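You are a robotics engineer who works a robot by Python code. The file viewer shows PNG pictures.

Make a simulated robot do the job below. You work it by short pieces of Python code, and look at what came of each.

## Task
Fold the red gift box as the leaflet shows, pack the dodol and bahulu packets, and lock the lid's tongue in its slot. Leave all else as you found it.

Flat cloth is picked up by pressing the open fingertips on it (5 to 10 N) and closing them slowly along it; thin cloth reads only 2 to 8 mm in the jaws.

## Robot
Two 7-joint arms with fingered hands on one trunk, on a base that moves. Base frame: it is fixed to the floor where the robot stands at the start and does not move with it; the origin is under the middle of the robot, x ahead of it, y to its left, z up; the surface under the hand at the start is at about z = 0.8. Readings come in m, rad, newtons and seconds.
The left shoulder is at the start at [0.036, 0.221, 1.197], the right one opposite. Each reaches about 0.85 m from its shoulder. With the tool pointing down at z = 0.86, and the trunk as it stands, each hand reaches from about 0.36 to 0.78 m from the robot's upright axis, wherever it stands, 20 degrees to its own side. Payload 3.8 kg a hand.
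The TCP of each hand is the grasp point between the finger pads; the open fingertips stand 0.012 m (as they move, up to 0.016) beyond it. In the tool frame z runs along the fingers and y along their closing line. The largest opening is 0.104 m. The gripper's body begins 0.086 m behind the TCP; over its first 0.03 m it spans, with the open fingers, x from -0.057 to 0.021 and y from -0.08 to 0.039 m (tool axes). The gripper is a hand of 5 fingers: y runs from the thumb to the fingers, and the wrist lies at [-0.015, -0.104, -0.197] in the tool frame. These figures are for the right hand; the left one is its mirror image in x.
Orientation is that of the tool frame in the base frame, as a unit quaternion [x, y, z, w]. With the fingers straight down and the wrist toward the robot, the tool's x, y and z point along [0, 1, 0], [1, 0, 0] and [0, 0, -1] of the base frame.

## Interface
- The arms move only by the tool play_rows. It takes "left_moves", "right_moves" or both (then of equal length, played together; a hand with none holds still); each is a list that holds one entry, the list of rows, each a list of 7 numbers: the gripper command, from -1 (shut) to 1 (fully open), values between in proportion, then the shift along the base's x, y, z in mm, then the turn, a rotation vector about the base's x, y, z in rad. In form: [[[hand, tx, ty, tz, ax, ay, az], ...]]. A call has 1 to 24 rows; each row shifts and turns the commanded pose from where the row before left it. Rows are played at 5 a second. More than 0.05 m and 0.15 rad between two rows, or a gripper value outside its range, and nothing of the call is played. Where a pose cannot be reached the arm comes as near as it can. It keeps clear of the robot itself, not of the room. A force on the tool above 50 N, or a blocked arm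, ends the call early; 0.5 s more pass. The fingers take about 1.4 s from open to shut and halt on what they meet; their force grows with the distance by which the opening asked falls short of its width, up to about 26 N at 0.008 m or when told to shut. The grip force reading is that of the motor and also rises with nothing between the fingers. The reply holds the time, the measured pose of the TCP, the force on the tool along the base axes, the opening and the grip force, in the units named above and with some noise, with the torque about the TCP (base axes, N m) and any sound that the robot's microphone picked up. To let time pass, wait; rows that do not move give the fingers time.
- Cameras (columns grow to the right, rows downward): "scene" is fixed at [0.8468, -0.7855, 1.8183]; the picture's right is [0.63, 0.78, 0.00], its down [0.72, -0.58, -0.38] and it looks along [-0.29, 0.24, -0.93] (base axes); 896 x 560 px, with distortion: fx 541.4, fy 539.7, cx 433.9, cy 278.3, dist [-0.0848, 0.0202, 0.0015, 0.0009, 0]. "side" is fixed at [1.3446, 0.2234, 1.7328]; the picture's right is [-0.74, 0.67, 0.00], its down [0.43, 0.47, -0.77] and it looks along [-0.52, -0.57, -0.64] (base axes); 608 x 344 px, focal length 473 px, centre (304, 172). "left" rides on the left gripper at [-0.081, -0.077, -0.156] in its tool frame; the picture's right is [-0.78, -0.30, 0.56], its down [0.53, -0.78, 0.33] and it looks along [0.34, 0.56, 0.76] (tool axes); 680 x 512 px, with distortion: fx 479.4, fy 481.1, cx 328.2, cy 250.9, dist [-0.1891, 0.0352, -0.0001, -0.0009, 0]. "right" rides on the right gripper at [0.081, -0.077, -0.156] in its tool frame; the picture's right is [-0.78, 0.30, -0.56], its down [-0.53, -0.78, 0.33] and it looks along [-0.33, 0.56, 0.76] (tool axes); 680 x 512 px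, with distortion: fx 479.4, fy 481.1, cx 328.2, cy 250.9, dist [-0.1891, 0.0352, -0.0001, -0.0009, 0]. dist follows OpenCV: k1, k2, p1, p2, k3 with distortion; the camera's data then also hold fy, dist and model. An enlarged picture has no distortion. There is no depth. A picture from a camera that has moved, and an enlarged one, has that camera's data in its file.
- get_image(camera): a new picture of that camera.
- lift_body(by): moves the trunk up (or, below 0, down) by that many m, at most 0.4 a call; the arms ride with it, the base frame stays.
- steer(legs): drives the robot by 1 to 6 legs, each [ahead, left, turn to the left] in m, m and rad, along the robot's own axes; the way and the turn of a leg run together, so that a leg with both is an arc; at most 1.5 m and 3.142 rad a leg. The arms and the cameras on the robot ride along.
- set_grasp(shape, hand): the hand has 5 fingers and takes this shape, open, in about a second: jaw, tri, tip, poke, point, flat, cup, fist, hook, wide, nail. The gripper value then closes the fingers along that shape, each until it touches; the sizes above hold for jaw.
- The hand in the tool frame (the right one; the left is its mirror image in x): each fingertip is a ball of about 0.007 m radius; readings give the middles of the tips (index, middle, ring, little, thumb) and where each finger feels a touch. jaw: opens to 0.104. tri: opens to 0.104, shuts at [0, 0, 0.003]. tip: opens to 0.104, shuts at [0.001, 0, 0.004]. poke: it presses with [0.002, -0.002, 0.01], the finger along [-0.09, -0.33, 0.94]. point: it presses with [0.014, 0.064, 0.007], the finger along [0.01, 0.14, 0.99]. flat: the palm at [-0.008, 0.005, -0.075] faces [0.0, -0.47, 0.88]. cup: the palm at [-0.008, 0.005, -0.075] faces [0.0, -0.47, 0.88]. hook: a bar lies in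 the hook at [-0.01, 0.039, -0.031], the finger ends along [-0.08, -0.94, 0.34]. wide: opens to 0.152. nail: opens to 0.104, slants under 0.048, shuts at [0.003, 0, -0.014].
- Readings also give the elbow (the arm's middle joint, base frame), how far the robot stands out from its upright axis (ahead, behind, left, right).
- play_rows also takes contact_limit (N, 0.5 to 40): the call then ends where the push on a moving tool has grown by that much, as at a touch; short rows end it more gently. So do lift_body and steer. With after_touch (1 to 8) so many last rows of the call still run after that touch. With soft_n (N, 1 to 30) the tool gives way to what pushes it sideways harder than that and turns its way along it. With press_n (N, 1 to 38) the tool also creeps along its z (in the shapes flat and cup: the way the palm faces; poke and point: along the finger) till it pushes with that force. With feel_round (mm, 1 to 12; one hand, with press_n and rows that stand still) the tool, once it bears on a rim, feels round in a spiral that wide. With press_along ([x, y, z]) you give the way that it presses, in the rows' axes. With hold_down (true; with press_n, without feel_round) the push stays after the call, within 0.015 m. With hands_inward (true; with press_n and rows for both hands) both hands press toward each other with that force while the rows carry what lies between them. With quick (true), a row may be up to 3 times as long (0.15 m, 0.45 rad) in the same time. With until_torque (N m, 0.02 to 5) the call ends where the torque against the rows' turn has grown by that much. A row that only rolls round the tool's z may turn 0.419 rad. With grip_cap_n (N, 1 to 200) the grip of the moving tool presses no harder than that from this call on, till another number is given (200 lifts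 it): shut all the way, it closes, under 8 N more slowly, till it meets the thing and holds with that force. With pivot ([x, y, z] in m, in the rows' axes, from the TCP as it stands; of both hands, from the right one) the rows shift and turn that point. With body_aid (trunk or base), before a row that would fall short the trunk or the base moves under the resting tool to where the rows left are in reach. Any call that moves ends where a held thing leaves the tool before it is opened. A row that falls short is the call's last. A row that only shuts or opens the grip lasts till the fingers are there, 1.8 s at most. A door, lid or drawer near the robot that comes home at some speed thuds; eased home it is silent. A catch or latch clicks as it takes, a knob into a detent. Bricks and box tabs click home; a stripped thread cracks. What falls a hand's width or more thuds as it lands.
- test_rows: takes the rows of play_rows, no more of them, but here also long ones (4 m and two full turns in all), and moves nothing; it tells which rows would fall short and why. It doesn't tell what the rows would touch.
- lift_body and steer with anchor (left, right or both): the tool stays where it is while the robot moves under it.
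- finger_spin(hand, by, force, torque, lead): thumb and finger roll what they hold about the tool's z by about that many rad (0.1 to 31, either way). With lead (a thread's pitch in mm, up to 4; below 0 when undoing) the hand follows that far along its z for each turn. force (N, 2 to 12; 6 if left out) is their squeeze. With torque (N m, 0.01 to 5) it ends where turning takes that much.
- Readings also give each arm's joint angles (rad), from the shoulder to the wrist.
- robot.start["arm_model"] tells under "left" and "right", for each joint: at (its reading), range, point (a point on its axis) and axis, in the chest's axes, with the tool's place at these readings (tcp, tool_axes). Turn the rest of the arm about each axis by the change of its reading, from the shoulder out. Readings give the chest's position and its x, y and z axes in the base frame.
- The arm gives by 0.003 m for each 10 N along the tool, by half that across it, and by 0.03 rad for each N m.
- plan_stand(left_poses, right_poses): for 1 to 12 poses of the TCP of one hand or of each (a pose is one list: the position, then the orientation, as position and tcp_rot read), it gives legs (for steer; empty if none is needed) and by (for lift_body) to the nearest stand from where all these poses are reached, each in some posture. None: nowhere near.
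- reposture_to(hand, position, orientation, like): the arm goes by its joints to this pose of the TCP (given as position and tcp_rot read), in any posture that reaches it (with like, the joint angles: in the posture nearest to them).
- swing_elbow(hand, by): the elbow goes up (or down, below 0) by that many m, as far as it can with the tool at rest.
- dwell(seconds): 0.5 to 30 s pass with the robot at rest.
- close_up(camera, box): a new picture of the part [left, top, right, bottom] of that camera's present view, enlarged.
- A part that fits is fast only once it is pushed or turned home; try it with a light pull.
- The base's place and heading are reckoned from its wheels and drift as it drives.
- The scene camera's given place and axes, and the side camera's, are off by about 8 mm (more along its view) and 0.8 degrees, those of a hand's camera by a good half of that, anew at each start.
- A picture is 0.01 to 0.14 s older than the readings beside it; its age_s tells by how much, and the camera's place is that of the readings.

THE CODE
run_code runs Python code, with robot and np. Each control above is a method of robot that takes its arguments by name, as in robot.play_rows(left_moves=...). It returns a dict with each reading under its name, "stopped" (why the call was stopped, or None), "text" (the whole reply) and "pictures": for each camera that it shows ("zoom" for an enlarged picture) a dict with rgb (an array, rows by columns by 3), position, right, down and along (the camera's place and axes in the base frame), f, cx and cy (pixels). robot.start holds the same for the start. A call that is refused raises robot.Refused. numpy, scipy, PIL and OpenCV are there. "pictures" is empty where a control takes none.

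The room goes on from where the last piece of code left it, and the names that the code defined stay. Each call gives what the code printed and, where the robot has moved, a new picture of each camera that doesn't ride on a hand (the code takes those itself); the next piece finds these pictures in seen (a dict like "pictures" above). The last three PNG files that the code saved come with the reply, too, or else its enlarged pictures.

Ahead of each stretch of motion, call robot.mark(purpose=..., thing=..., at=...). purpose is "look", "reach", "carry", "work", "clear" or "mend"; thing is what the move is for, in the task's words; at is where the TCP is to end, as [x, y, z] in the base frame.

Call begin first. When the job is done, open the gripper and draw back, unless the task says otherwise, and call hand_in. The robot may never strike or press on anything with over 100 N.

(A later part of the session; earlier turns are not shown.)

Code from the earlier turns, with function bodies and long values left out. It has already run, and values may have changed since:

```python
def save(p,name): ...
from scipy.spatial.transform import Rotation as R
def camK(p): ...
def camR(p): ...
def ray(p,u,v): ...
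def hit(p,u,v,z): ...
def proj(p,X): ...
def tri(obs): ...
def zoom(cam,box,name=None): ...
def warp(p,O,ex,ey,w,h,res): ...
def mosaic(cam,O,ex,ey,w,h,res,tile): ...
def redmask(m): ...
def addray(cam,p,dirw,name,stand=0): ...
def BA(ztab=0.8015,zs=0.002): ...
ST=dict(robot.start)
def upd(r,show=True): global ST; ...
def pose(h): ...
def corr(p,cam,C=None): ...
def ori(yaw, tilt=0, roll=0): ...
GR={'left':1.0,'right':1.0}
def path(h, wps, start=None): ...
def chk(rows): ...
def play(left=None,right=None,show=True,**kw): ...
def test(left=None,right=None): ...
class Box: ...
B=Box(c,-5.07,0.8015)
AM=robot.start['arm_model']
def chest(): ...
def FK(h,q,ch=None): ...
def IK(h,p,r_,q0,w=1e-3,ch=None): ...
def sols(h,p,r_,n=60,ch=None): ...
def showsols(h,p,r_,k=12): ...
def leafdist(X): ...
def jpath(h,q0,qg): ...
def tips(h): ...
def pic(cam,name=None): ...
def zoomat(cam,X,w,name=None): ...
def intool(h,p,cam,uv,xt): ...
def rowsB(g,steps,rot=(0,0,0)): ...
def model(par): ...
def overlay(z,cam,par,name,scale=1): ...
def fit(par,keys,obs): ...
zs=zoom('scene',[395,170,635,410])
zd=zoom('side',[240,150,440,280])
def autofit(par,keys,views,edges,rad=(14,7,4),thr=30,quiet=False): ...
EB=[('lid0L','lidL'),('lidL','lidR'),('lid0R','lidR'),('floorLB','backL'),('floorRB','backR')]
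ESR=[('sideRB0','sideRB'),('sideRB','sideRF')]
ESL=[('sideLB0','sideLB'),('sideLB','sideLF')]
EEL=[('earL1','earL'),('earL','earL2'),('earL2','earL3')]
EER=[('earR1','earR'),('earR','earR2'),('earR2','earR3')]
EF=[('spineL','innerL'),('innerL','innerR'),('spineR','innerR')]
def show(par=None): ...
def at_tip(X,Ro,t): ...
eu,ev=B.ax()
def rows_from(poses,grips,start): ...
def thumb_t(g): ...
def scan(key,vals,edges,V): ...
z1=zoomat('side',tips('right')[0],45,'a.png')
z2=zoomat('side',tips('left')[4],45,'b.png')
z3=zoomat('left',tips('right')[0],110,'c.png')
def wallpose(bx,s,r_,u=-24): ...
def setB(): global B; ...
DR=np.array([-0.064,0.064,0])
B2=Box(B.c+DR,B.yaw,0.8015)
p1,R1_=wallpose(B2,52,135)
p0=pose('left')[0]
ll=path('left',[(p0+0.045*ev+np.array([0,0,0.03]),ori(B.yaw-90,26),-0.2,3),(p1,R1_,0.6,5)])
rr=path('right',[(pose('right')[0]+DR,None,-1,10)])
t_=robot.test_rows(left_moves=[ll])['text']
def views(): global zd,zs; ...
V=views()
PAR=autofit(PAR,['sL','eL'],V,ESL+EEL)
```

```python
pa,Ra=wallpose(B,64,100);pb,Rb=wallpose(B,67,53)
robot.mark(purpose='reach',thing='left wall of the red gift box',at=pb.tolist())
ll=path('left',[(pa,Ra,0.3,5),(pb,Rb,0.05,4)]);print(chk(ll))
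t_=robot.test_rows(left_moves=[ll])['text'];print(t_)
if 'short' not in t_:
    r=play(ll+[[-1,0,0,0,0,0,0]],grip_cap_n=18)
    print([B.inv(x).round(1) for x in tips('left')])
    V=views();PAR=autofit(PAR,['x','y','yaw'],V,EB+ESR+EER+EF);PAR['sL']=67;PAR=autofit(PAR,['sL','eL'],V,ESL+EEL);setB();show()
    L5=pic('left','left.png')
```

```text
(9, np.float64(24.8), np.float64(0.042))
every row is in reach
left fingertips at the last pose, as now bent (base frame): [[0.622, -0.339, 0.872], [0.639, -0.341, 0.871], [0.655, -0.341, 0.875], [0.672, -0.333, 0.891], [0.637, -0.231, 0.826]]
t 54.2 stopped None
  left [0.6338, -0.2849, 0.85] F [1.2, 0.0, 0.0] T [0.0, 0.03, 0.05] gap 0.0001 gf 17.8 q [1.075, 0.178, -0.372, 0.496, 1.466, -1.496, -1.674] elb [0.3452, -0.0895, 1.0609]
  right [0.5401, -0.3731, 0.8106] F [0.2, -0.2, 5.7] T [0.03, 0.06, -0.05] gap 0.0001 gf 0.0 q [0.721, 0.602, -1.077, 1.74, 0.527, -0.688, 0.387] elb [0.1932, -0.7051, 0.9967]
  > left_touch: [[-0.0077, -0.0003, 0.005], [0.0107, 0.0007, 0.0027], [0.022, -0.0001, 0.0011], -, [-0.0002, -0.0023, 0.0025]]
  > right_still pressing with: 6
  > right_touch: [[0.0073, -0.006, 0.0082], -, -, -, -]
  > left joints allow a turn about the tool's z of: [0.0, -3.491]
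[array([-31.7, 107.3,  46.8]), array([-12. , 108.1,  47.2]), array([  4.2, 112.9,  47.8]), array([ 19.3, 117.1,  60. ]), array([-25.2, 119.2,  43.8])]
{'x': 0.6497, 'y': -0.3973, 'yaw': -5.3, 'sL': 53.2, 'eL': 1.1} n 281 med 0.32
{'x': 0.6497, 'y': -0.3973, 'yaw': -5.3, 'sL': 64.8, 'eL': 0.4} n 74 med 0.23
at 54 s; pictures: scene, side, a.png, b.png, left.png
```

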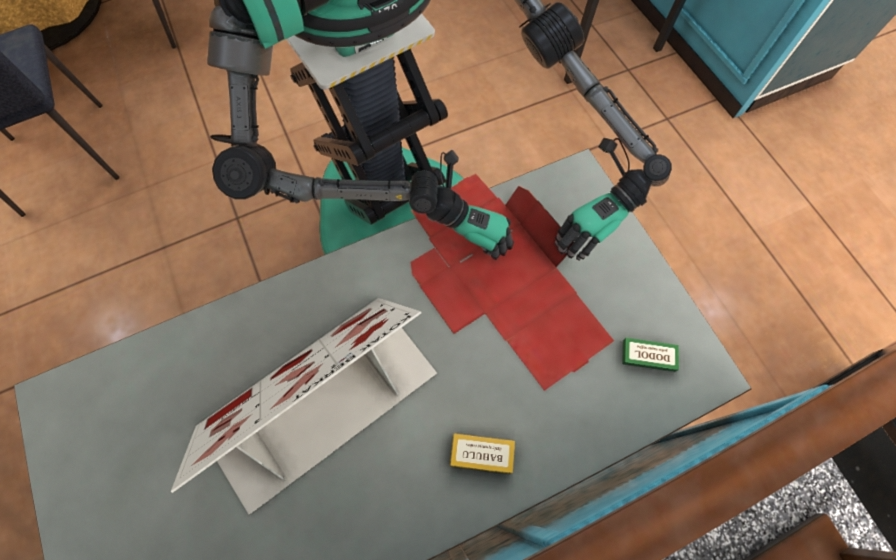

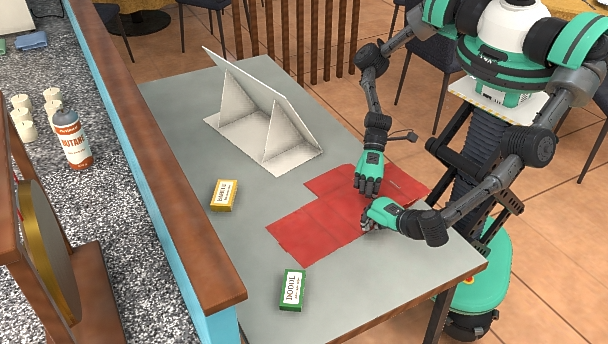

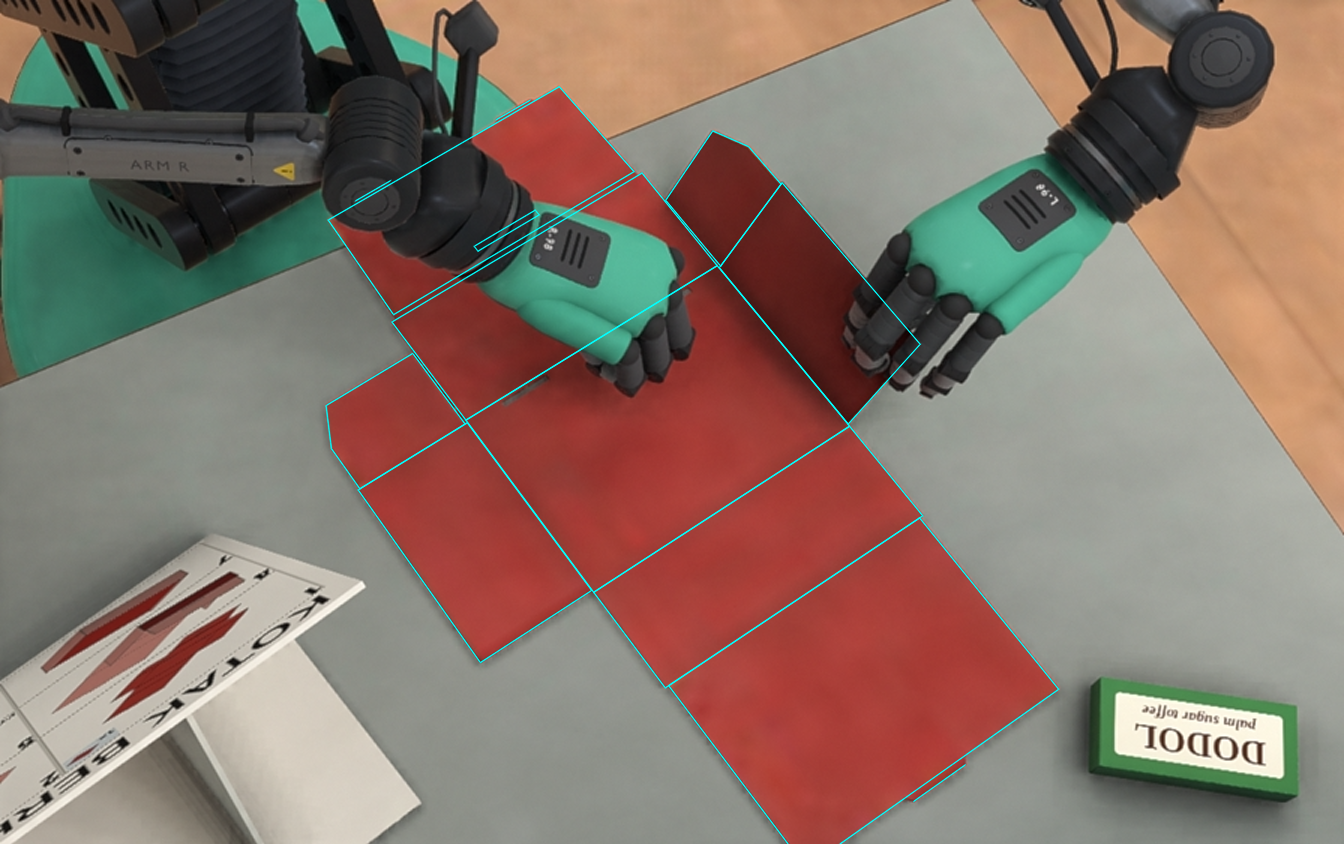

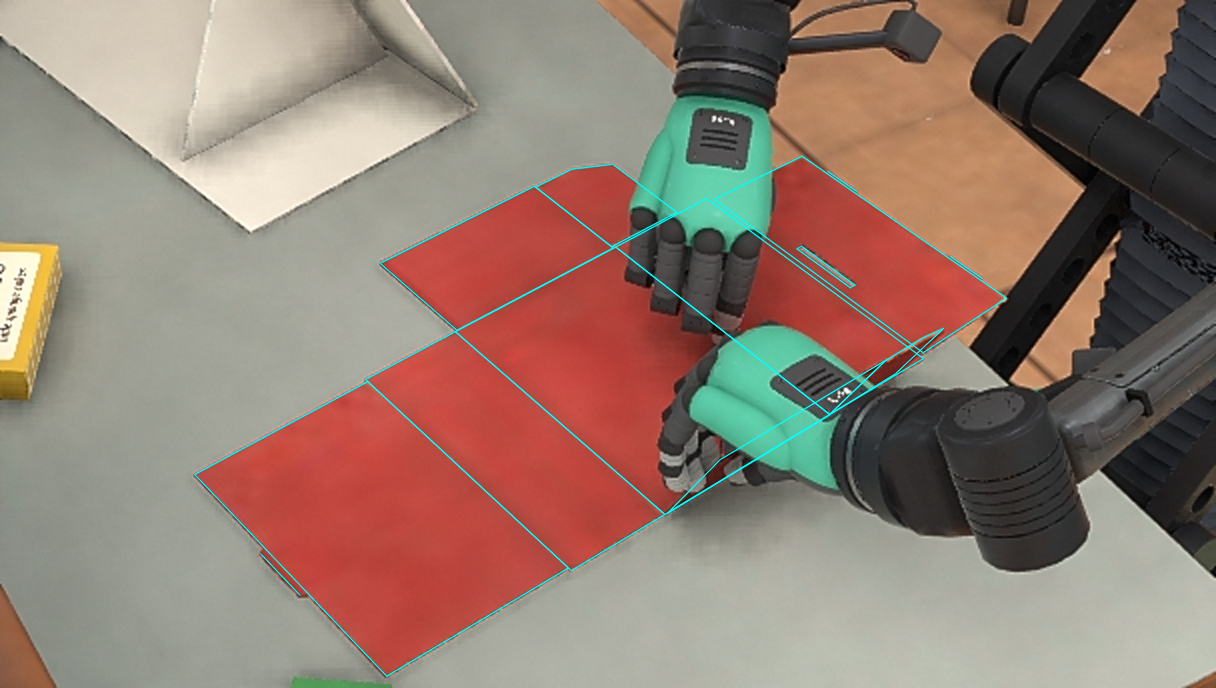

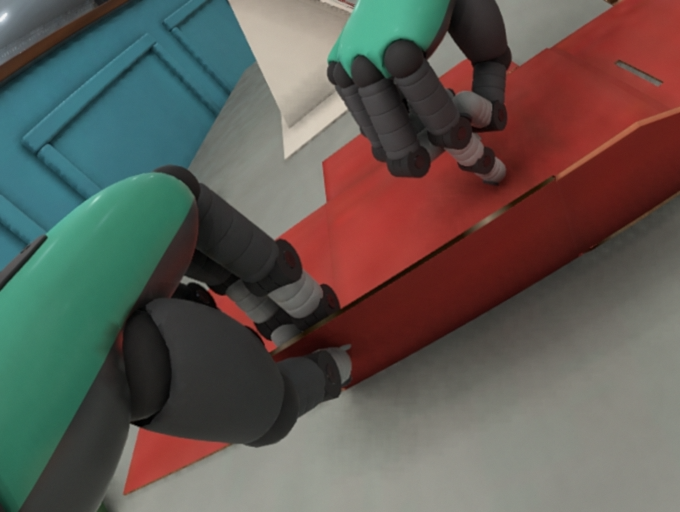

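```python
# grip of the left hand in the wall's own coordinates
def wallframe(bx,s):
    eu,ev=bx.ax();a=np.radians(s);d=ev*np.cos(a)+np.array([0,0,np.sin(a)]);return bx(0,91.5,0),R.from_matrix(np.stack([eu,d,np.cross(eu,d)],1))
o_,W_=wallframe(B,66);LG=(W_.inv().apply(pose('left')[0]-o_),W_.inv()*pose('left')[1]);print(LG[0])
def Lpose(bx,s,dz=0):
    o_,W_=wallframe(bx,s);return o_+W_.apply(LG[0])+np.array([0,0,dz/1000]),W_*LG[1]
B2=Box((0.597-0.0033,-0.356-0.0024),-6,0.8015)
pR=pose('right')[0]
rr=path('right',[(pR+np.array([-0.003,-0.006,0.035]),ori(25,11),-1,2),(B2(-70,-90,75),ori(-35,2),-1,8),(B2(-28,-143,55),ori(B2.yaw-90,-8),-1,8)])
ll=[[-1,0,0,0,0,0,0]]*2+path('left',[(*Lpose(Box((B.c+B2.c)/2,-5.6,0),61),-1,5) if False else (*Lpose(Box((B.c+B2.c)/2,-5.6,0.8015),61),-1,5),(*Lpose(B2,56,-0.5),-1,6)])
print(chk(ll),chk(rr));test(ll,rr)
```

```text
[-2.31612184e-02  5.30971027e-02 -1.62685472e-05]
(13, np.float64(7.6), np.float64(0.017)) (18, np.float64(20.9), np.float64(0.135))
every row is in reach
left fingertips at the last pose, as now bent (base frame): [[0.574, -0.239, 0.845], [0.593, -0.242, 0.847], [0.609, -0.239, 0.846], [0.625, -0.234, 0.857], [0.582, -0.23, 0.841]]
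right fingertips at the last pose, as now bent (base frame): [[0.554, -0.492, 0.855], [0.54, -0.5, 0.901], [0.524, -0.497, 0.909], [0.512, -0.494, 0.915], [0.555, -0.502, 0.895]]
at 54 s; pictures: scene, side
```

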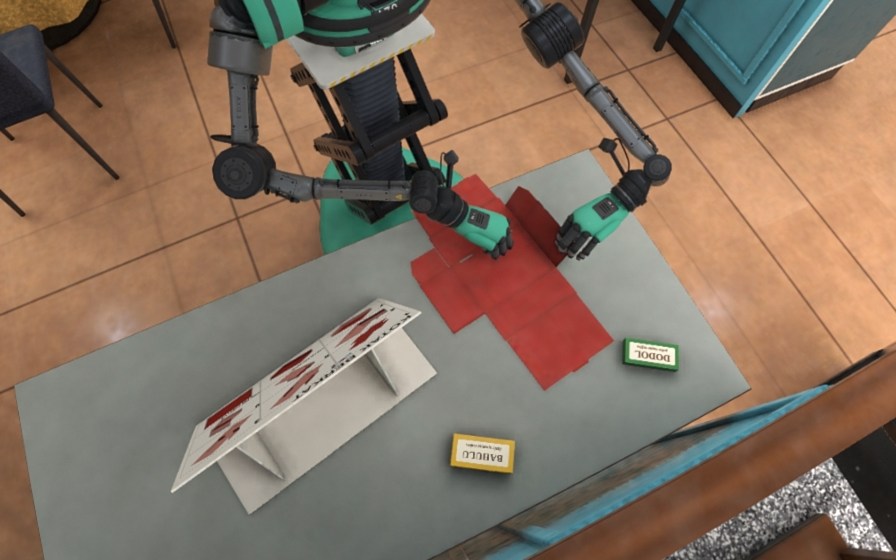

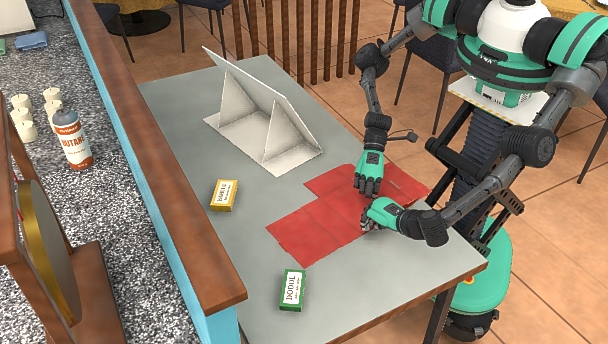

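```python
robot.mark(purpose='carry',thing='red gift box blank; right hand to the right side flap',at=Lpose(B2,56)[0].tolist())
r=play(ll,rr)
r=upd(robot.set_grasp(shape='nail',hand='right'),False);GR['right']=1
PAR.update(x=0.597,y=-0.356,yaw=-6,sL=56);setB()
V=views();PAR=autofit(PAR,['x','y','yaw'],V,EB+ESR+EER+EF);PAR=autofit(PAR,['sL','eL'],V,ESL+EEL);setB();show()
print([B.inv(x).round(1) for x in tips('right')])
R2=pic('right');overlay(R2,'right',PAR,'c.png',1.3)
```

```text
t 58.9 stopped None
  left [0.5824, -0.2352, 0.8463] F [-0.3, 0.4, -0.5] T [-0.02, 0.0, 0.01] gap 0.0001 gf 18.3 q [0.773, 0.326, -0.229, 0.866, 1.613, -1.604, -1.632] elb [0.2874, -0.0384, 0.9997]
  right [0.5487, -0.4984, 0.8524] F [0.0, 0.3, -0.2] T [0.02, -0.02, 0.01] gap 0.0001 gf 0.0 q [0.675, -0.255, -0.211, 1.292, -0.634, -2.014, 1.656] elb [0.2292, -0.4837, 0.9784]
  > left_touch: [[-0.0068, -0.001, 0.0037], [0.0109, 0.0005, 0.0035], [0.0211, -0.0008, -0.0005], -, [-0.001, -0.0015, 0.0015]]
  > left joints allow a turn about the tool's z of: [0.349, -3.142]
  > right joints allow a turn about the tool's z of: [0.0, -4.363]
{'x': 0.5888, 'y': -0.3542, 'yaw': -9.3, 'sL': 56.0, 'eL': 0.4} n 293 med 0.31
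{'x': 0.5888, 'y': -0.3542, 'yaw': -9.3, 'sL': 57.5, 'eL': 2.2} n 87 med 0.31
[array([ -10.7, -197.2,   39.7]), array([ -22.2, -149.8,   98. ]), array([ -37.9, -148.5,  106.9]), array([ -49.3, -148.8,  111.3]), array([-15.7, -90.4,  57. ])]
at 60 s; pictures: scene, side, a.png, b.png, c.png
```

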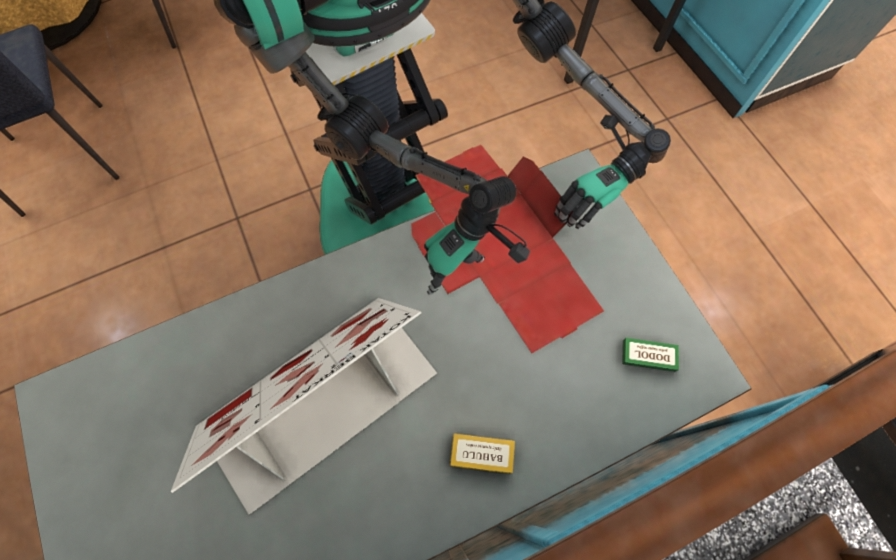

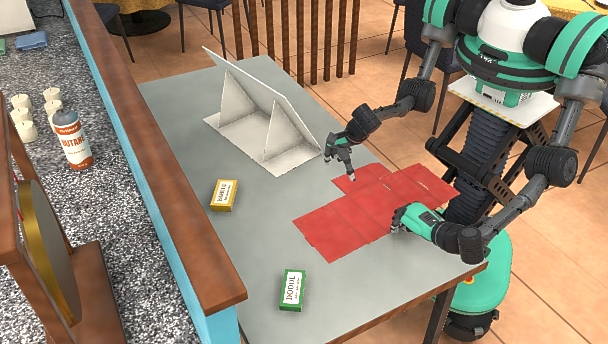

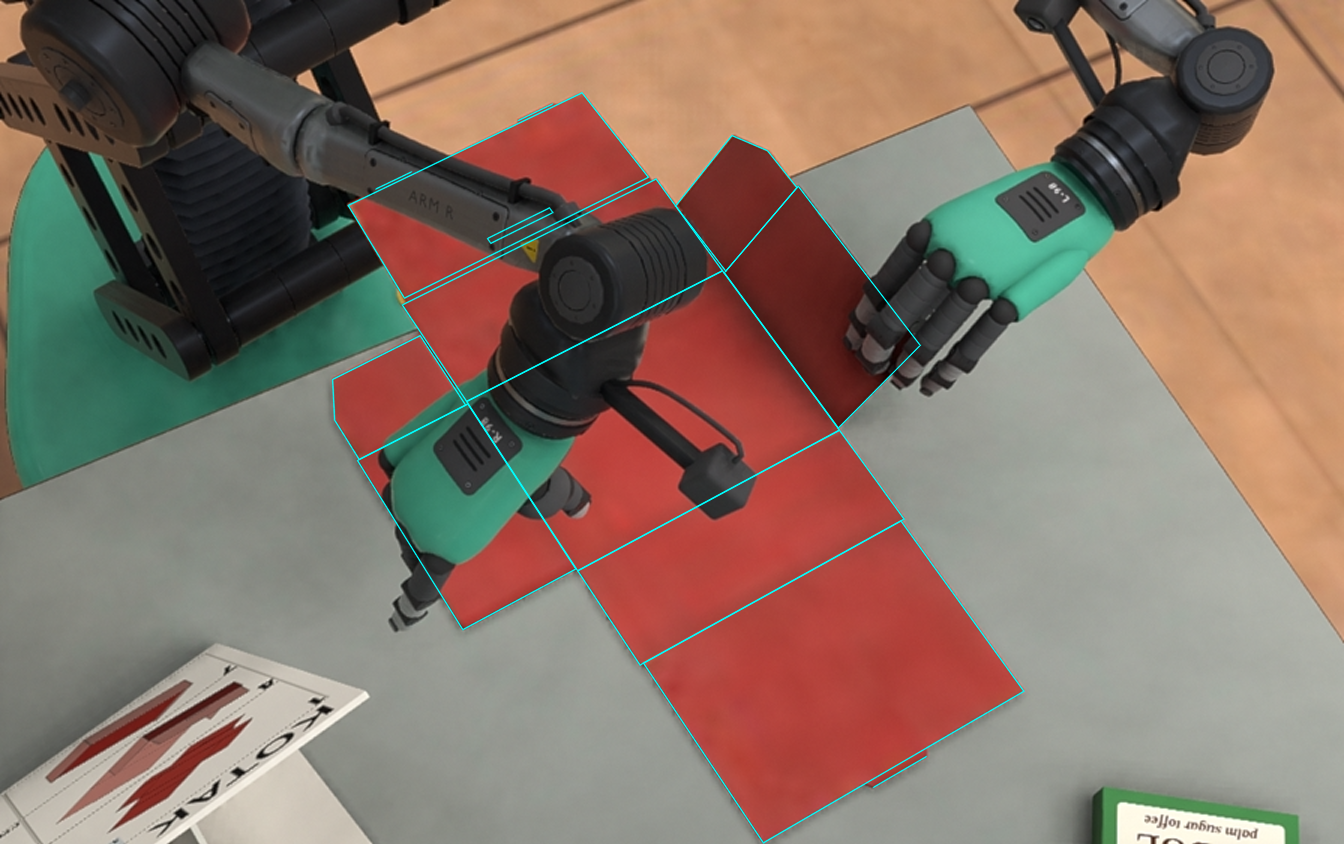

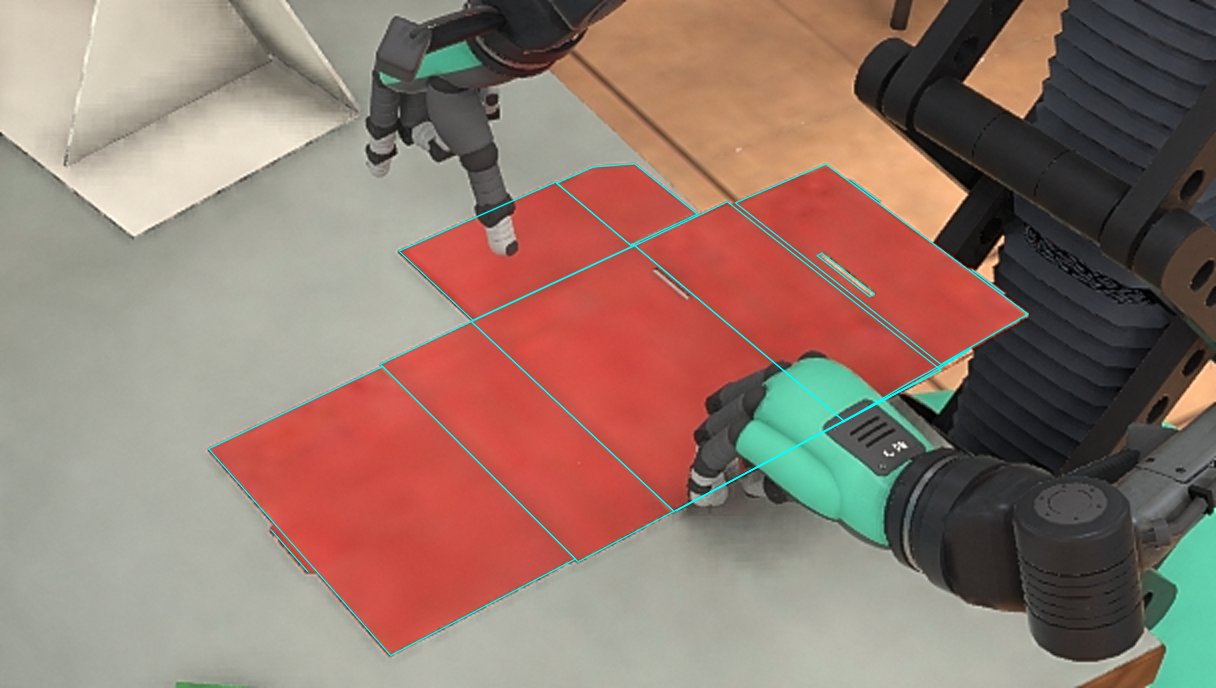

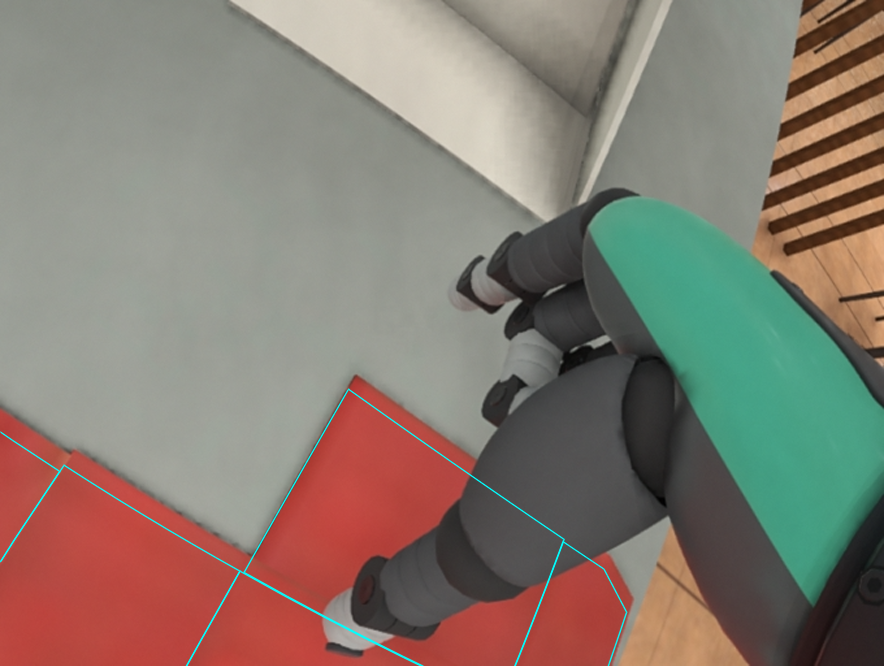

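```python
def index_t(g):
    return np.array([0.001,np.interp(g,[-1,-0.4,0.08,1],[0.007,0.023,0.035,0.0586]),np.interp(g,[-0.4,0.08,1],[-0.0142,-0.0087,0.003])])
def Rtip(u,v,z,t,g,yaw=-90):
    Ro=ori(B.yaw+yaw,t);return at_tip(B(u,v,z),Ro,index_t(g)),Ro
p_,r_=Rtip(-24,-180,12,-7,0.08)
rr=path('right',[(p_,r_,0.08,6)]);test(right=rr)
showsols('right',p_,r_,8)
seq=[(0,-7),(10,-15),(25,-30),(60,-32),(100,-36),(135,-42)]
ps=[(p_,r_)]+[Rtip(-24,-91.5-75*np.cos(np.radians(a)),7+70*np.sin(np.radians(a)),t,0.08) for a,t in seq]
test(right=rows_from(ps,[0.08]*len(ps),pose('right')))
q=ST['right_joint angles']
for p__,r__ in ps:
    q,e=IK('right',p__,r__,q);print(q.round(2),round(e,4))
```

```text
every row is in reach
right fingertips at the last pose, as now bent (base frame): [[0.529, -0.549, 0.8], [0.529, -0.495, 0.857], [0.514, -0.491, 0.866], [0.503, -0.489, 0.872], [0.548, -0.436, 0.816]]
   0.04 [ 0.63 -0.23 -0.25  1.23 -0.59 -1.97  1.79] [ 0.22 -0.49  0.97]
   0.02 [ 0.6  -0.38 -0.06  1.23  2.31  1.88 -1.46] [ 0.21 -0.45  0.98]
   0.01 [ 0.6  -0.39 -0.04  1.23 -0.86 -1.87  1.68] [ 0.21 -0.45  0.98]
   0.0 [ 0.6  -0.4  -0.03  1.23 -0.87 -1.86  1.67] [ 0.21 -0.45  0.98]
   0.07 [ 1.1   0.29 -1.25  1.23 -2.45  1.93 -0.68] [ 0.29 -0.63  1.05]
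   0.35 [ 1.49  0.29 -1.87  1.23  1.27 -1.65  2.65] [ 0.32 -0.63  1.14]
   0.32 [ 1.62  0.24 -2.09  1.23  1.47 -1.53  2.68] [ 0.33 -0.62  1.17]
   0.27 [ 1.74  0.16 -2.29  1.23  1.66 -1.4   2.68] [ 0.33 -0.6   1.2 ]
right hand would fall short: row 5, 6, 7 (row 5: the arm would meet the robot's body; short by 0.026 m and 0.017 rad; another posture of the arm reaches the last pose; with body_aid the robot looks for a place from which the rows are in reach)
right fingertips at the last pose, as now bent (base frame): [[0.554, -0.398, 0.836], [0.547, -0.386, 0.914], [0.531, -0.386, 0.921], [0.519, -0.388, 0.927], [0.568, -0.314, 0.915]]
[ 0.62 -0.27 -0.21  1.23 -0.65 -1.95  1.76] 0.0
[ 0.63 -0.29 -0.21  1.18 -0.65 -1.93  1.8 ] 0.0
[ 0.61 -0.29 -0.15  1.31 -0.58 -1.95  1.73] 0.0
[ 0.6  -0.31 -0.01  1.46 -0.42 -1.98  1.63] 0.0
[ 0.65 -0.4   0.03  1.46 -0.49 -2.01  1.62] 0.0046
[ 0.68 -0.4  -0.05  1.39 -0.35 -2.01  1.76] 0.0062
[ 0.67 -0.4  -0.09  1.34 -0.21 -1.95  1.86] 0.0
at 60 s; pictures: scene, side
```

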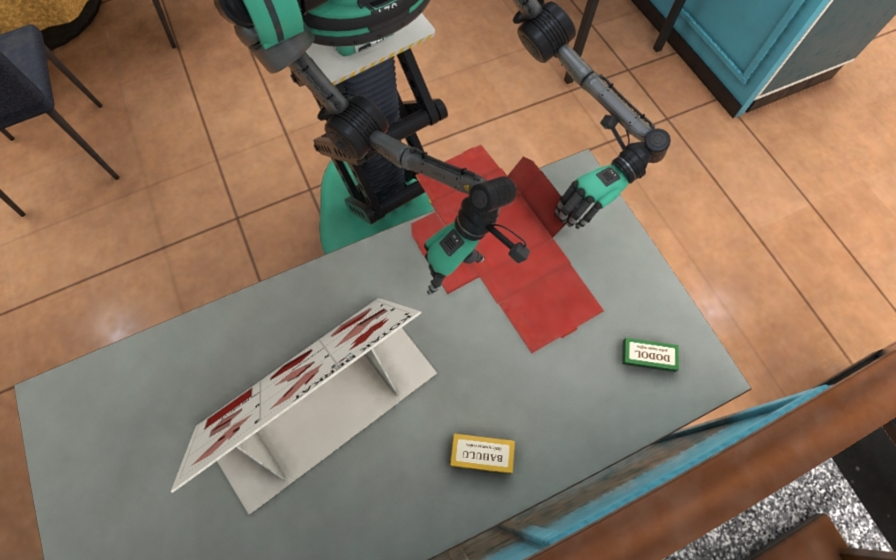

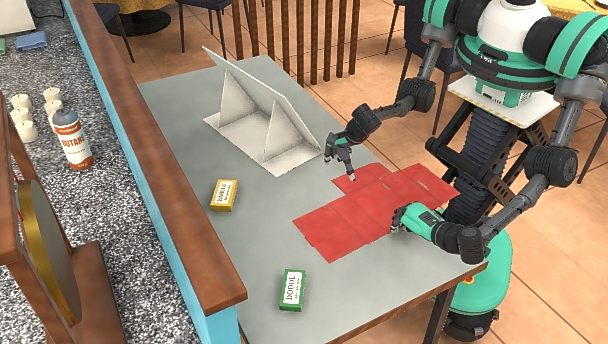

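```python
def selfmotion(h,p,r_,q0,sign,n=60):
    q=np.array(q0,float);out=[];prev=None
    sv=AM[h]['range'];AM[h]['range']=[[-9,9]]*7
    q,_=IK(h,p,r_,q)
    for i in range(n):
        a,b,pts,axs=FK(h,q);J=np.concatenate([np.cross(axs,a-pts),axs],1).T;nv=np.linalg.svd(J)[2][-1]
        if prev is None: nv=nv*np.sign(nv[2])*sign
        else: nv=nv*np.sign(nv@prev)
        prev=nv;q,_=IK(h,p,r_,q+0.06*nv);out.append((q.copy(),FK(h,q)[2][3]))
    AM[h]['range']=sv;return out
for t in(-8,-12,-16,-22):
    for z in (14,35):
        p_,r_=Rtip(-24,-180,z,t,0.08);o=selfmotion('right',p_,r_,ST['right_joint angles'],-1,50)
        print(t,z,'min q6',round(min(a[0][5] for a in o),2),o[-1][0].round(2),o[-1][1].round(2))
p_,r_=Rtip(-24,-180,30,-10,1);qg,e=IK('right',p_,r_,[1.4,0.3,-1.75,1.25,1.15,-1.7,2.6]);q0=np.array(ST['right_joint angles']);print(qg.round(2))
for s_ in np.linspace(0,1,7):
    p,rr_,pts,_=FK('right',q0+(qg-q0)*s_);print(B.inv(p).round(0),B.inv(p+rr_.apply([0,0.059,0.003])).round(0),B.inv(p+rr_.apply([0,-0.059,0.003])).round(0),B.inv(pts[5]).round(0))
```

```text
-8 14 min q6 -2.05 [ 1.49  0.31 -1.85  1.25  1.27 -1.65  2.65] [ 0.32 -0.63  1.14]
-8 35 min q6 -2.11 [ 1.51  0.33 -1.81  1.29  1.27 -1.7   2.65] [ 0.32 -0.64  1.15]
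-12 14 min q6 -2.04 [ 1.48  0.37 -1.81  1.3   1.27 -1.61  2.64] [ 0.31 -0.65  1.14]
-12 35 min q6 -2.09 [ 1.5   0.39 -1.77  1.33  1.27 -1.66  2.64] [ 0.31 -0.66  1.15]
-16 14 min q6 -2.03 [ 1.47  0.42 -1.77  1.34  1.27 -1.58  2.62] [ 0.31 -0.66  1.14]
-16 35 min q6 -2.08 [ 1.48  0.44 -1.73  1.38  1.27 -1.62  2.62] [ 0.3  -0.67  1.14]
-22 14 min q6 -2.01 [ 1.44  0.5  -1.71  1.4   1.28 -1.52  2.6 ] [ 0.29 -0.68  1.14]
-22 35 min q6 -2.06 [ 1.46  0.52 -1.67  1.43  1.28 -1.57  2.6 ] [ 0.29 -0.69  1.14]
[ 1.45  0.32 -1.69  1.28  1.2  -1.75  2.64]
[ -14. -144.   52.] [ -10. -202.   41.] [-17. -86.  57.] [-34. -70. 262.]
[ 22. -83.  98.] [  35. -139.   84.] [ 10. -26. 106.] [-42. -30. 306.]
[ 30. -35. 121.] [ 49. -88. 105.] [ 11.  20. 131.] [-56.   1. 325.]
[ 21. -11. 118.] [ 44. -63. 101.] [ -1.  43. 128.] [-66.  17. 322.]
[  6. -19.  95.] [ 27. -72.  79.] [-14.  35. 106.] [-67.  15. 304.]
[ -9. -59.  67.] [   4. -114.   51.] [-22.  -2.  77.] [-58.  -9. 279.]
[ -25. -123.   43.] [ -25. -180.   30.] [-25. -64.  50.] [-40. -54. 255.]
at 60 s; pictures: none, as the robot has not moved
```

```python
for yw in(-82,-78,-74):
    p_,r_=Rtip(-24,-182,20,-8,0.08,yw);o=selfmotion('right',p_,r_,ST['right_joint angles'],-1,50);print(yw,round(min(a[0][5] for a in o),2))
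p_,r_=Rtip(-24,-182,20,-8,0.08,-78)
robot.mark(purpose='reach',thing='right side flap of the red gift box',at=Rtip(-24,-180,10,-8,0.08)[0].tolist())
r=play(right=path('right',[(p_,r_,0.08,4)]),show=False)
r=upd(robot.swing_elbow(hand='right',by=0.16))
print([B.inv(x).round(1) for x in tips('right')],ST['right_fingertips'])
p_,r_=Rtip(-24,-180,12,-8,0.08)
ps=[(p_,r_)]+[Rtip(-24,-91.5-75*np.cos(np.radians(a)),7+70*np.sin(np.radians(a)),t,0.08) for a,t in seq]
test(right=rows_from(ps,[0.08]*len(ps),pose('right')))
zt_=zoomat('right',tips('right')[0],200,'a.png');zb_=zoomat('side',tips('right')[0],50,'b.png')
```

```text
-82 -2.04
-78 -2.03
-74 -2.01
t 62.0 stopped None
  left [0.5824, -0.235, 0.8464] F [0.8, -0.1, 0.9] T [0.01, -0.01, 0.04] gap 0.0001 gf 17.8 q [0.773, 0.326, -0.229, 0.867, 1.613, -1.604, -1.63] elb [0.289, -0.0361, 1.0]
  right [0.5297, -0.4967, 0.8184] F [0.0, 1.2, 0.1] T [-0.02, 0.02, -0.01] gap 0.0566 gf 0.0 q [0.56, -0.152, -0.325, 1.401, -0.511, -1.965, 1.613] elb [0.2045, -0.5092, 0.9547]
  > left_touch: [[-0.007, -0.0014, 0.0042], [0.0108, -0.0001, 0.0037], [0.0208, -0.0016, 0.0], -, [-0.0015, -0.0012, 0.002]]
  > right hand out of reach, approached as far as the arm can: row 1
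[array([ -25.9, -181.2,   18.8]), array([ -40.5, -152.6,   64. ]), array([ -56.2, -153.5,   72.9]), array([ -68.7, -155.3,   79.4]), array([ -39.9, -114.9,   31. ])] [[-0.0003, 0.0339, -0.0068], [-0.0089, -0.0032, -0.0471], [-0.0245, -0.0067, -0.0556], [-0.0371, -0.0084, -0.0619], [-0.0007, -0.0349, -0.0092]]
right hand would fall short: row 5, 6, 7 (row 5: the arm would meet the robot's body; short by 0.025 m and 0.017 rad; another posture of the arm reaches the last pose; with body_aid the robot looks for a place from which the rows are in reach)
right fingertips at the last pose, as now bent (base frame): [[0.556, -0.388, 0.858], [0.547, -0.385, 0.913], [0.531, -0.386, 0.921], [0.518, -0.388, 0.927], [0.563, -0.339, 0.905]]
at 62 s; pictures: scene, side, a.png, b.png
```

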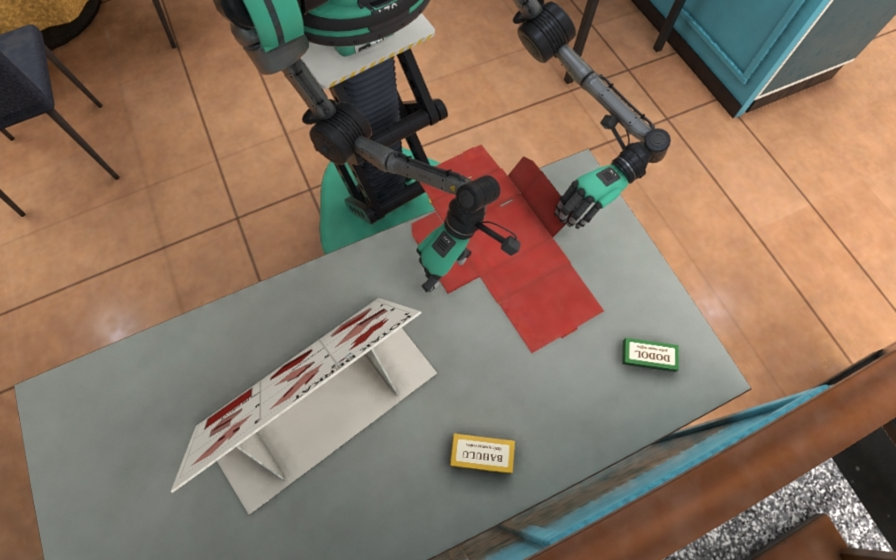

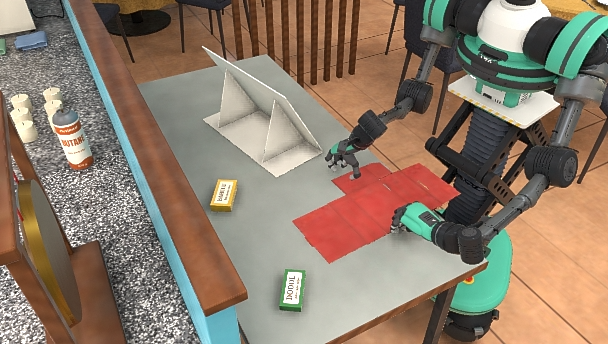

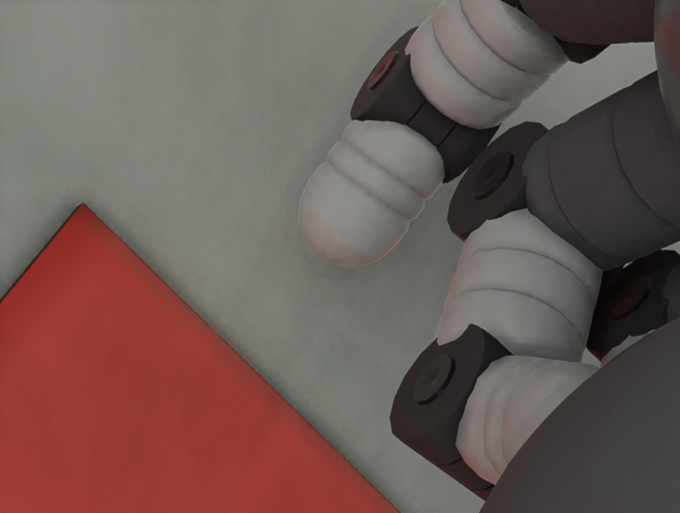

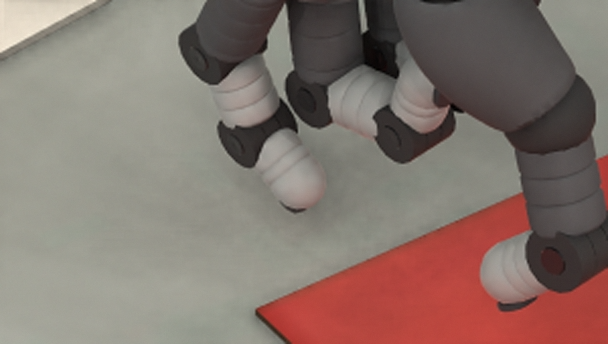

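```python
print('idx tip',intool('right',zb_,'side',(298,184),0.0),'DIP',intool('right',zb_,'side',(238,146),0.008),'PIP',intool('right',zb_,'side',(198,59),0.009))
print('mid PIP',intool('right',zb_,'side',(305,99),-0.001),'mid DIP',intool('right',zb_,'side',(392,138),-0.001))
print('thumb tip',intool('right',zb_,'side',(510,270),0.0),'IP',intool('right',zb_,'side',(553,260),0.010),'MCP',intool('right',zb_,'side',(550,118),0.0))
def index_t(g):
    return np.array([0.0,np.interp(g,[-1,-0.4,0.08,1],[0.007,0.023,0.0342,0.0586]),np.interp(g,[-0.4,0.08,1],[-0.0142,-0.0075,0.003])])
def Rori(t,yaw=-90,lean=0):
    eu,ev=B.ax();return R.from_rotvec(-ev*np.radians(lean))*ori(B.yaw+yaw,t)
def Rtip(u,v,z,t,g,yaw=-90,lean=0):
    Ro=Rori(t,yaw,lean);return at_tip(B(u,v,z),Ro,index_t(g)),Ro
def ttxt(left=None,right=None):
    kw={}
    if left: kw['left_moves']=[left]
    if right: kw['right_moves']=[right]
    return robot.test_rows(**kw)['text'].split('\n')[0][:170]
for name,sch in dict(lean=[(0,-8,-90,0),(10,-15,-90,3),(25,-28,-90,10),(45,-32,-90,17),(65,-32,-88,22),(100,-36,-80,22),(135,-42,-75,22)],
                     yaw=[(0,-8,-90,0),(10,-15,-90,0),(25,-28,-86,0),(45,-32,-76,0),(65,-32,-66,0),(100,-36,-55,0),(135,-42,-50,0)],
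                     both=[(0,-8,-86,0),(10,-15,-86,2),(25,-28,-84,6),(45,-32,-80,12),(65,-32,-76,15),(100,-36,-66,15),(135,-42,-60,15)]).items():
    ps=[Rtip(-24,-91.5-75*np.cos(np.radians(a)),7+70*np.sin(np.radians(a)),t,0.08,yw,ln) for a,t,yw,ln in sch]
    print(name,ttxt(right=rows_from(ps,[0.08]*len(ps),pose('right'))))
```

```text
idx tip [ 0.         36.0011843  -4.52703946] DIP [  8.          47.90338555 -15.45067539] PIP [  9.          58.29441781 -37.73216445]
mid PIP [ -1.          32.19475158 -30.8168026 ] mid DIP [ -1.           3.57070556 -30.67950117]
thumb tip [ 1.11022302e-13 -3.35812896e+01 -7.76679490e+00] IP [ 10.         -56.63179402 -25.97109485] MCP [  0.         -48.96191626 -57.77962892]
lean every row is in reach
yaw right hand would fall short: row 5, 6, 7 (row 5: the arm would meet the robot's body; short by 0.025 m and 0.175 rad; another posture of the arm reaches the last pose; wi
both every row is in reach
at 62 s; pictures: scene, side
```

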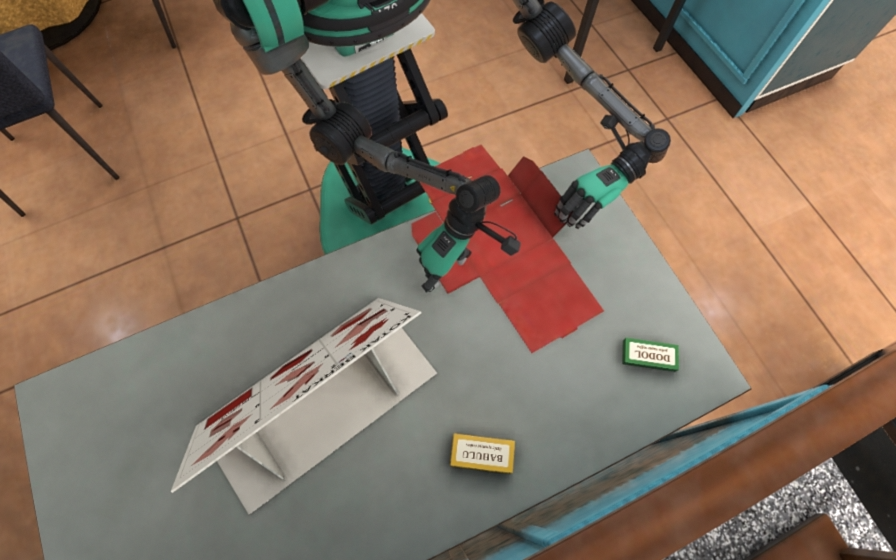

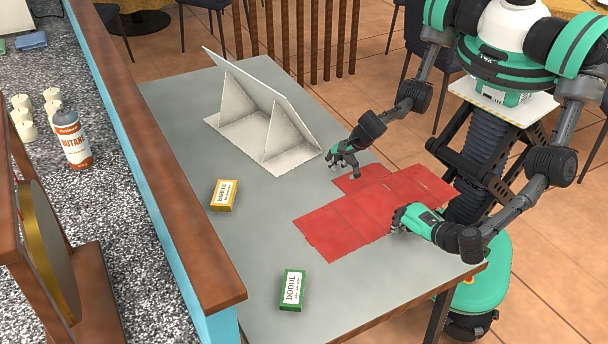

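```python
eu,ev=B.ax()
p_,r_=Rtip(-24,-179,8,-13,0.08)
rr=path('right',[(p_,r_,0.08,3)])
r=play(right=rr+rowsB(0.08,[(0,0,0)]*2),press_n=3,press_along=[0,0,-1]);print(B.inv(tips('right')[0]),B.inv(tips('right')[4]))
robot.mark(purpose='work',thing='right side flap of the red gift box',at=Rtip(-24,-168,7,-13,0.08)[0].tolist())
r=play(right=rowsB(0.08,[(0,3,0)]*5+[(0,1,0),(0,0,0),(0,0,0)]),press_n=3,press_along=[0,0,-1],contact_limit=7);print(B.inv(tips('right')[0]),ST['right_fingertips'][0])
zt_=zoomat('right',tips('right')[0],200,'a.png');zb_=zoomat('side',tips('right')[0],50,'b.png')
V=views();PAR=autofit(PAR,['x','y','yaw'],V,EB+EER+EF);PAR=autofit(PAR,['sL','eL'],V,ESL+EEL);setB();print(B.inv(tips('right')[0]))
```

```text
t 63.5 stopped None
  left [0.5822, -0.2349, 0.8465] F [-0.5, 0.5, 0.8] T [-0.02, 0.03, 0.0] gap 0.0001 gf 18.3 q [0.773, 0.326, -0.229, 0.867, 1.613, -1.604, -1.63] elb [0.289, -0.0361, 1.0]
  right [0.5386, -0.4955, 0.8071] F [0.1, -0.2, 2.0] T [-0.08, -0.03, 0.03] gap 0.0557 gf 0.1 q [0.606, -0.209, -0.218, 1.29, -0.506, -1.953, 1.777] elb [0.2124, -0.4962, 0.9635]
  > left_mean force: [0.21, 0.09, 0.56]
  > left_touch: [[-0.0066, -0.0013, 0.0047], [0.0111, 0.0002, 0.0024], -, -, [-0.001, -0.0016, 0.0028]]
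  > right_mean force: [-0.48, -0.81, 3.33]
  > right_touch: [[0.0044, 0.0331, 0.0001], -, -, -, -]
  > right joints allow a turn about the tool's z of: [0.349, -4.887]
[ -24.33043195 -180.28366858    5.02803006] [ -23.71340059 -111.57345216   22.20054973]
t 65.6 stopped None
  left [0.5815, -0.2348, 0.8479] F [0.0, 2.0, 2.2] T [0.01, 0.03, 0.04] gap 0.0001 gf 17.8 q [0.775, 0.328, -0.227, 0.869, 1.613, -1.604, -1.63] elb [0.292, -0.039, 1.0007]
  right [0.5399, -0.4803, 0.8083] F [-1.1, -3.7, 2.0] T [-0.18, 0.01, -0.02] gap 0.0562 gf 0.2 q [0.621, -0.237, -0.229, 1.258, -0.517, -1.955, 1.801] elb [0.2191, -0.4868, 0.9693]
  > left_mean force: [0.13, 1.22, 1.63]
  > left_touch: [[-0.0076, -0.0009, 0.0042], [0.0114, 0.0001, 0.0031], -, -, [-0.0004, -0.0016, 0.0031]]
  > right_mean force: [-0.42, -3.62, 2.54]
  > right_touch: [[-0.0015, 0.0351, -0.0001], -, -, -, -]
  > right joints allow a turn about the tool's z of: [0.175, -4.363]
[ -25.28817503 -167.3182622     6.65663423] [-0.0002, 0.037, -0.0081]
{'x': 0.5884, 'y': -0.3517, 'yaw': -9.4, 'sL': 57.5, 'eL': 2.2} n 250 med 0.29
{'x': 0.5884, 'y': -0.3517, 'yaw': -9.4, 'sL': 60.3, 'eL': -0.9} n 81 med 0.47
[ -24.03576637 -169.74046015    6.65663423]
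at 66 s; pictures: scene, side, a.png, b.png
```

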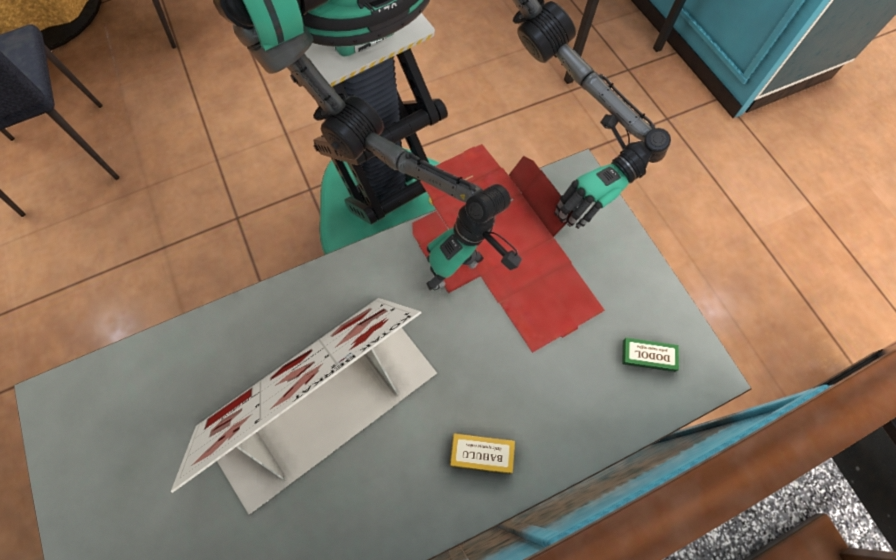

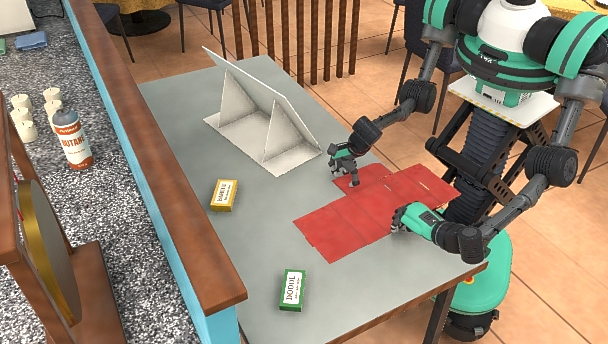

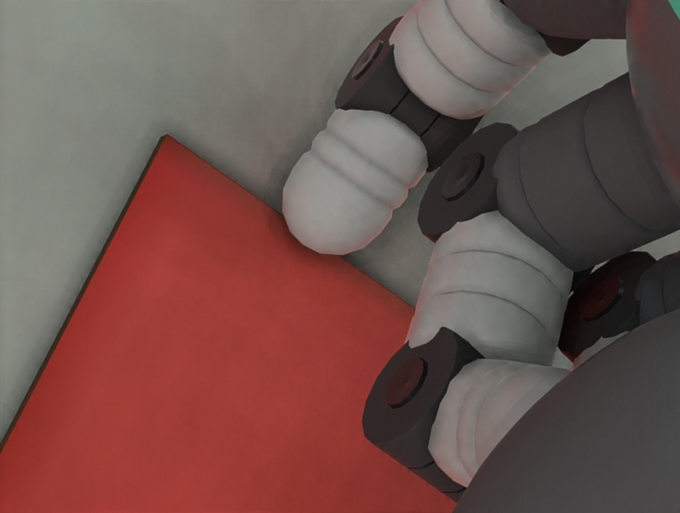

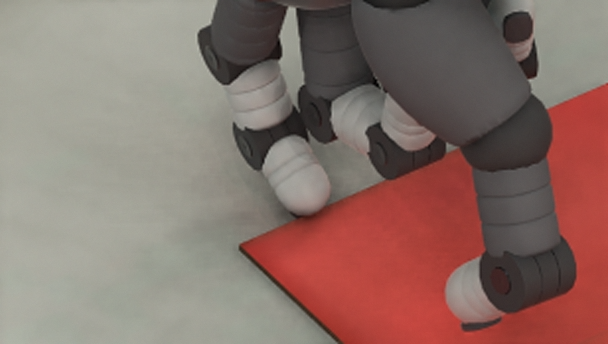

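```python
eu,ev=B.ax();cp=np.array([0,0.0345,-0.0005])
phs=[0,1.5,3.5,6,9,12.5,16.5,21,26,32,38]
tl=[-13,-14.5,-17.5,-21.5,-26,-30,-34,-37,-39,-40,-40]
ln=[0,0,0,1,2,3.5,5,7,9,12,14]
ps=[]
for a,t,l_ in zip(phs,tl,ln):
    Ro=Rori(t,-90,l_);ps.append((at_tip(B(-24,-91.5-75.4*np.cos(np.radians(a)),75.4*np.sin(np.radians(a))),Ro,cp),Ro))
rr=rows_from(ps[1:],[0.08]*len(phs),ps[0]);print(chk(rr));t_=ttxt(right=rr);print(t_)
d=ev*np.cos(np.radians(10))-np.array([0,0,np.sin(np.radians(10))])
if 'short' not in t_:
    r=play(right=rr,press_n=4.5,press_along=d.tolist());print(B.inv(tips('right')[0]))
    V=views();PAR=autofit(PAR,['x','y','yaw'],V,EB+EF);PAR=autofit(PAR,['sL','eL'],V,ESL+EEL);setB()
    PAR['sR']=scan('sR',np.arange(0,60,1.5),ESR+EER,V);PAR=autofit(PAR,['sR','eR'],V,ESR+EER,rad=(7,4));show()
    zt_=zoomat('right',tips('right')[0],240,'c.png')
```

```text
(10, np.float64(8.0), np.float64(0.08))
every row is in reach
t 68.1 stopped None
  left [0.5816, -0.2344, 0.8479] F [-0.2, 2.1, 3.3] T [0.0, 0.01, 0.04] gap 0.0001 gf 18.0 q [0.773, 0.328, -0.227, 0.873, 1.614, -1.606, -1.627] elb [0.2906, -0.0351, 0.9967]
  right [0.539, -0.466, 0.8669] F [-0.2, -0.2, -0.3] T [-0.03, -0.05, -0.02] gap 0.0556 gf 0.0 q [0.4, -0.253, -0.061, 1.773, -0.222, -1.838, 1.655] elb [0.1655, -0.4824, 0.9379]
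  > left_touch: [[-0.0072, -0.0011, 0.0036], [0.0112, 0.0007, 0.0032], -, -, [-0.0014, -0.0022, 0.0033]]
  > right joints allow a turn about the tool's z of: [0.0, -1.92]
[ -23.04384456 -146.85973965   51.9621693 ]
{'x': 0.5866, 'y': -0.3511, 'yaw': -10.4, 'sL': 60.3, 'eL': -0.9} n 171 med 0.29
{'x': 0.5866, 'y': -0.3511, 'yaw': -10.4, 'sL': 60.7, 'eL': -1.4} n 86 med 0.63
{'x': 0.5866, 'y': -0.3511, 'yaw': -10.4, 'sL': 60.7, 'eL': -1.4, 'sR': 10.8, 'eR': 0.5} n 92 med 0.34
at 68 s; pictures: scene, side, a.png, b.png, c.png
```

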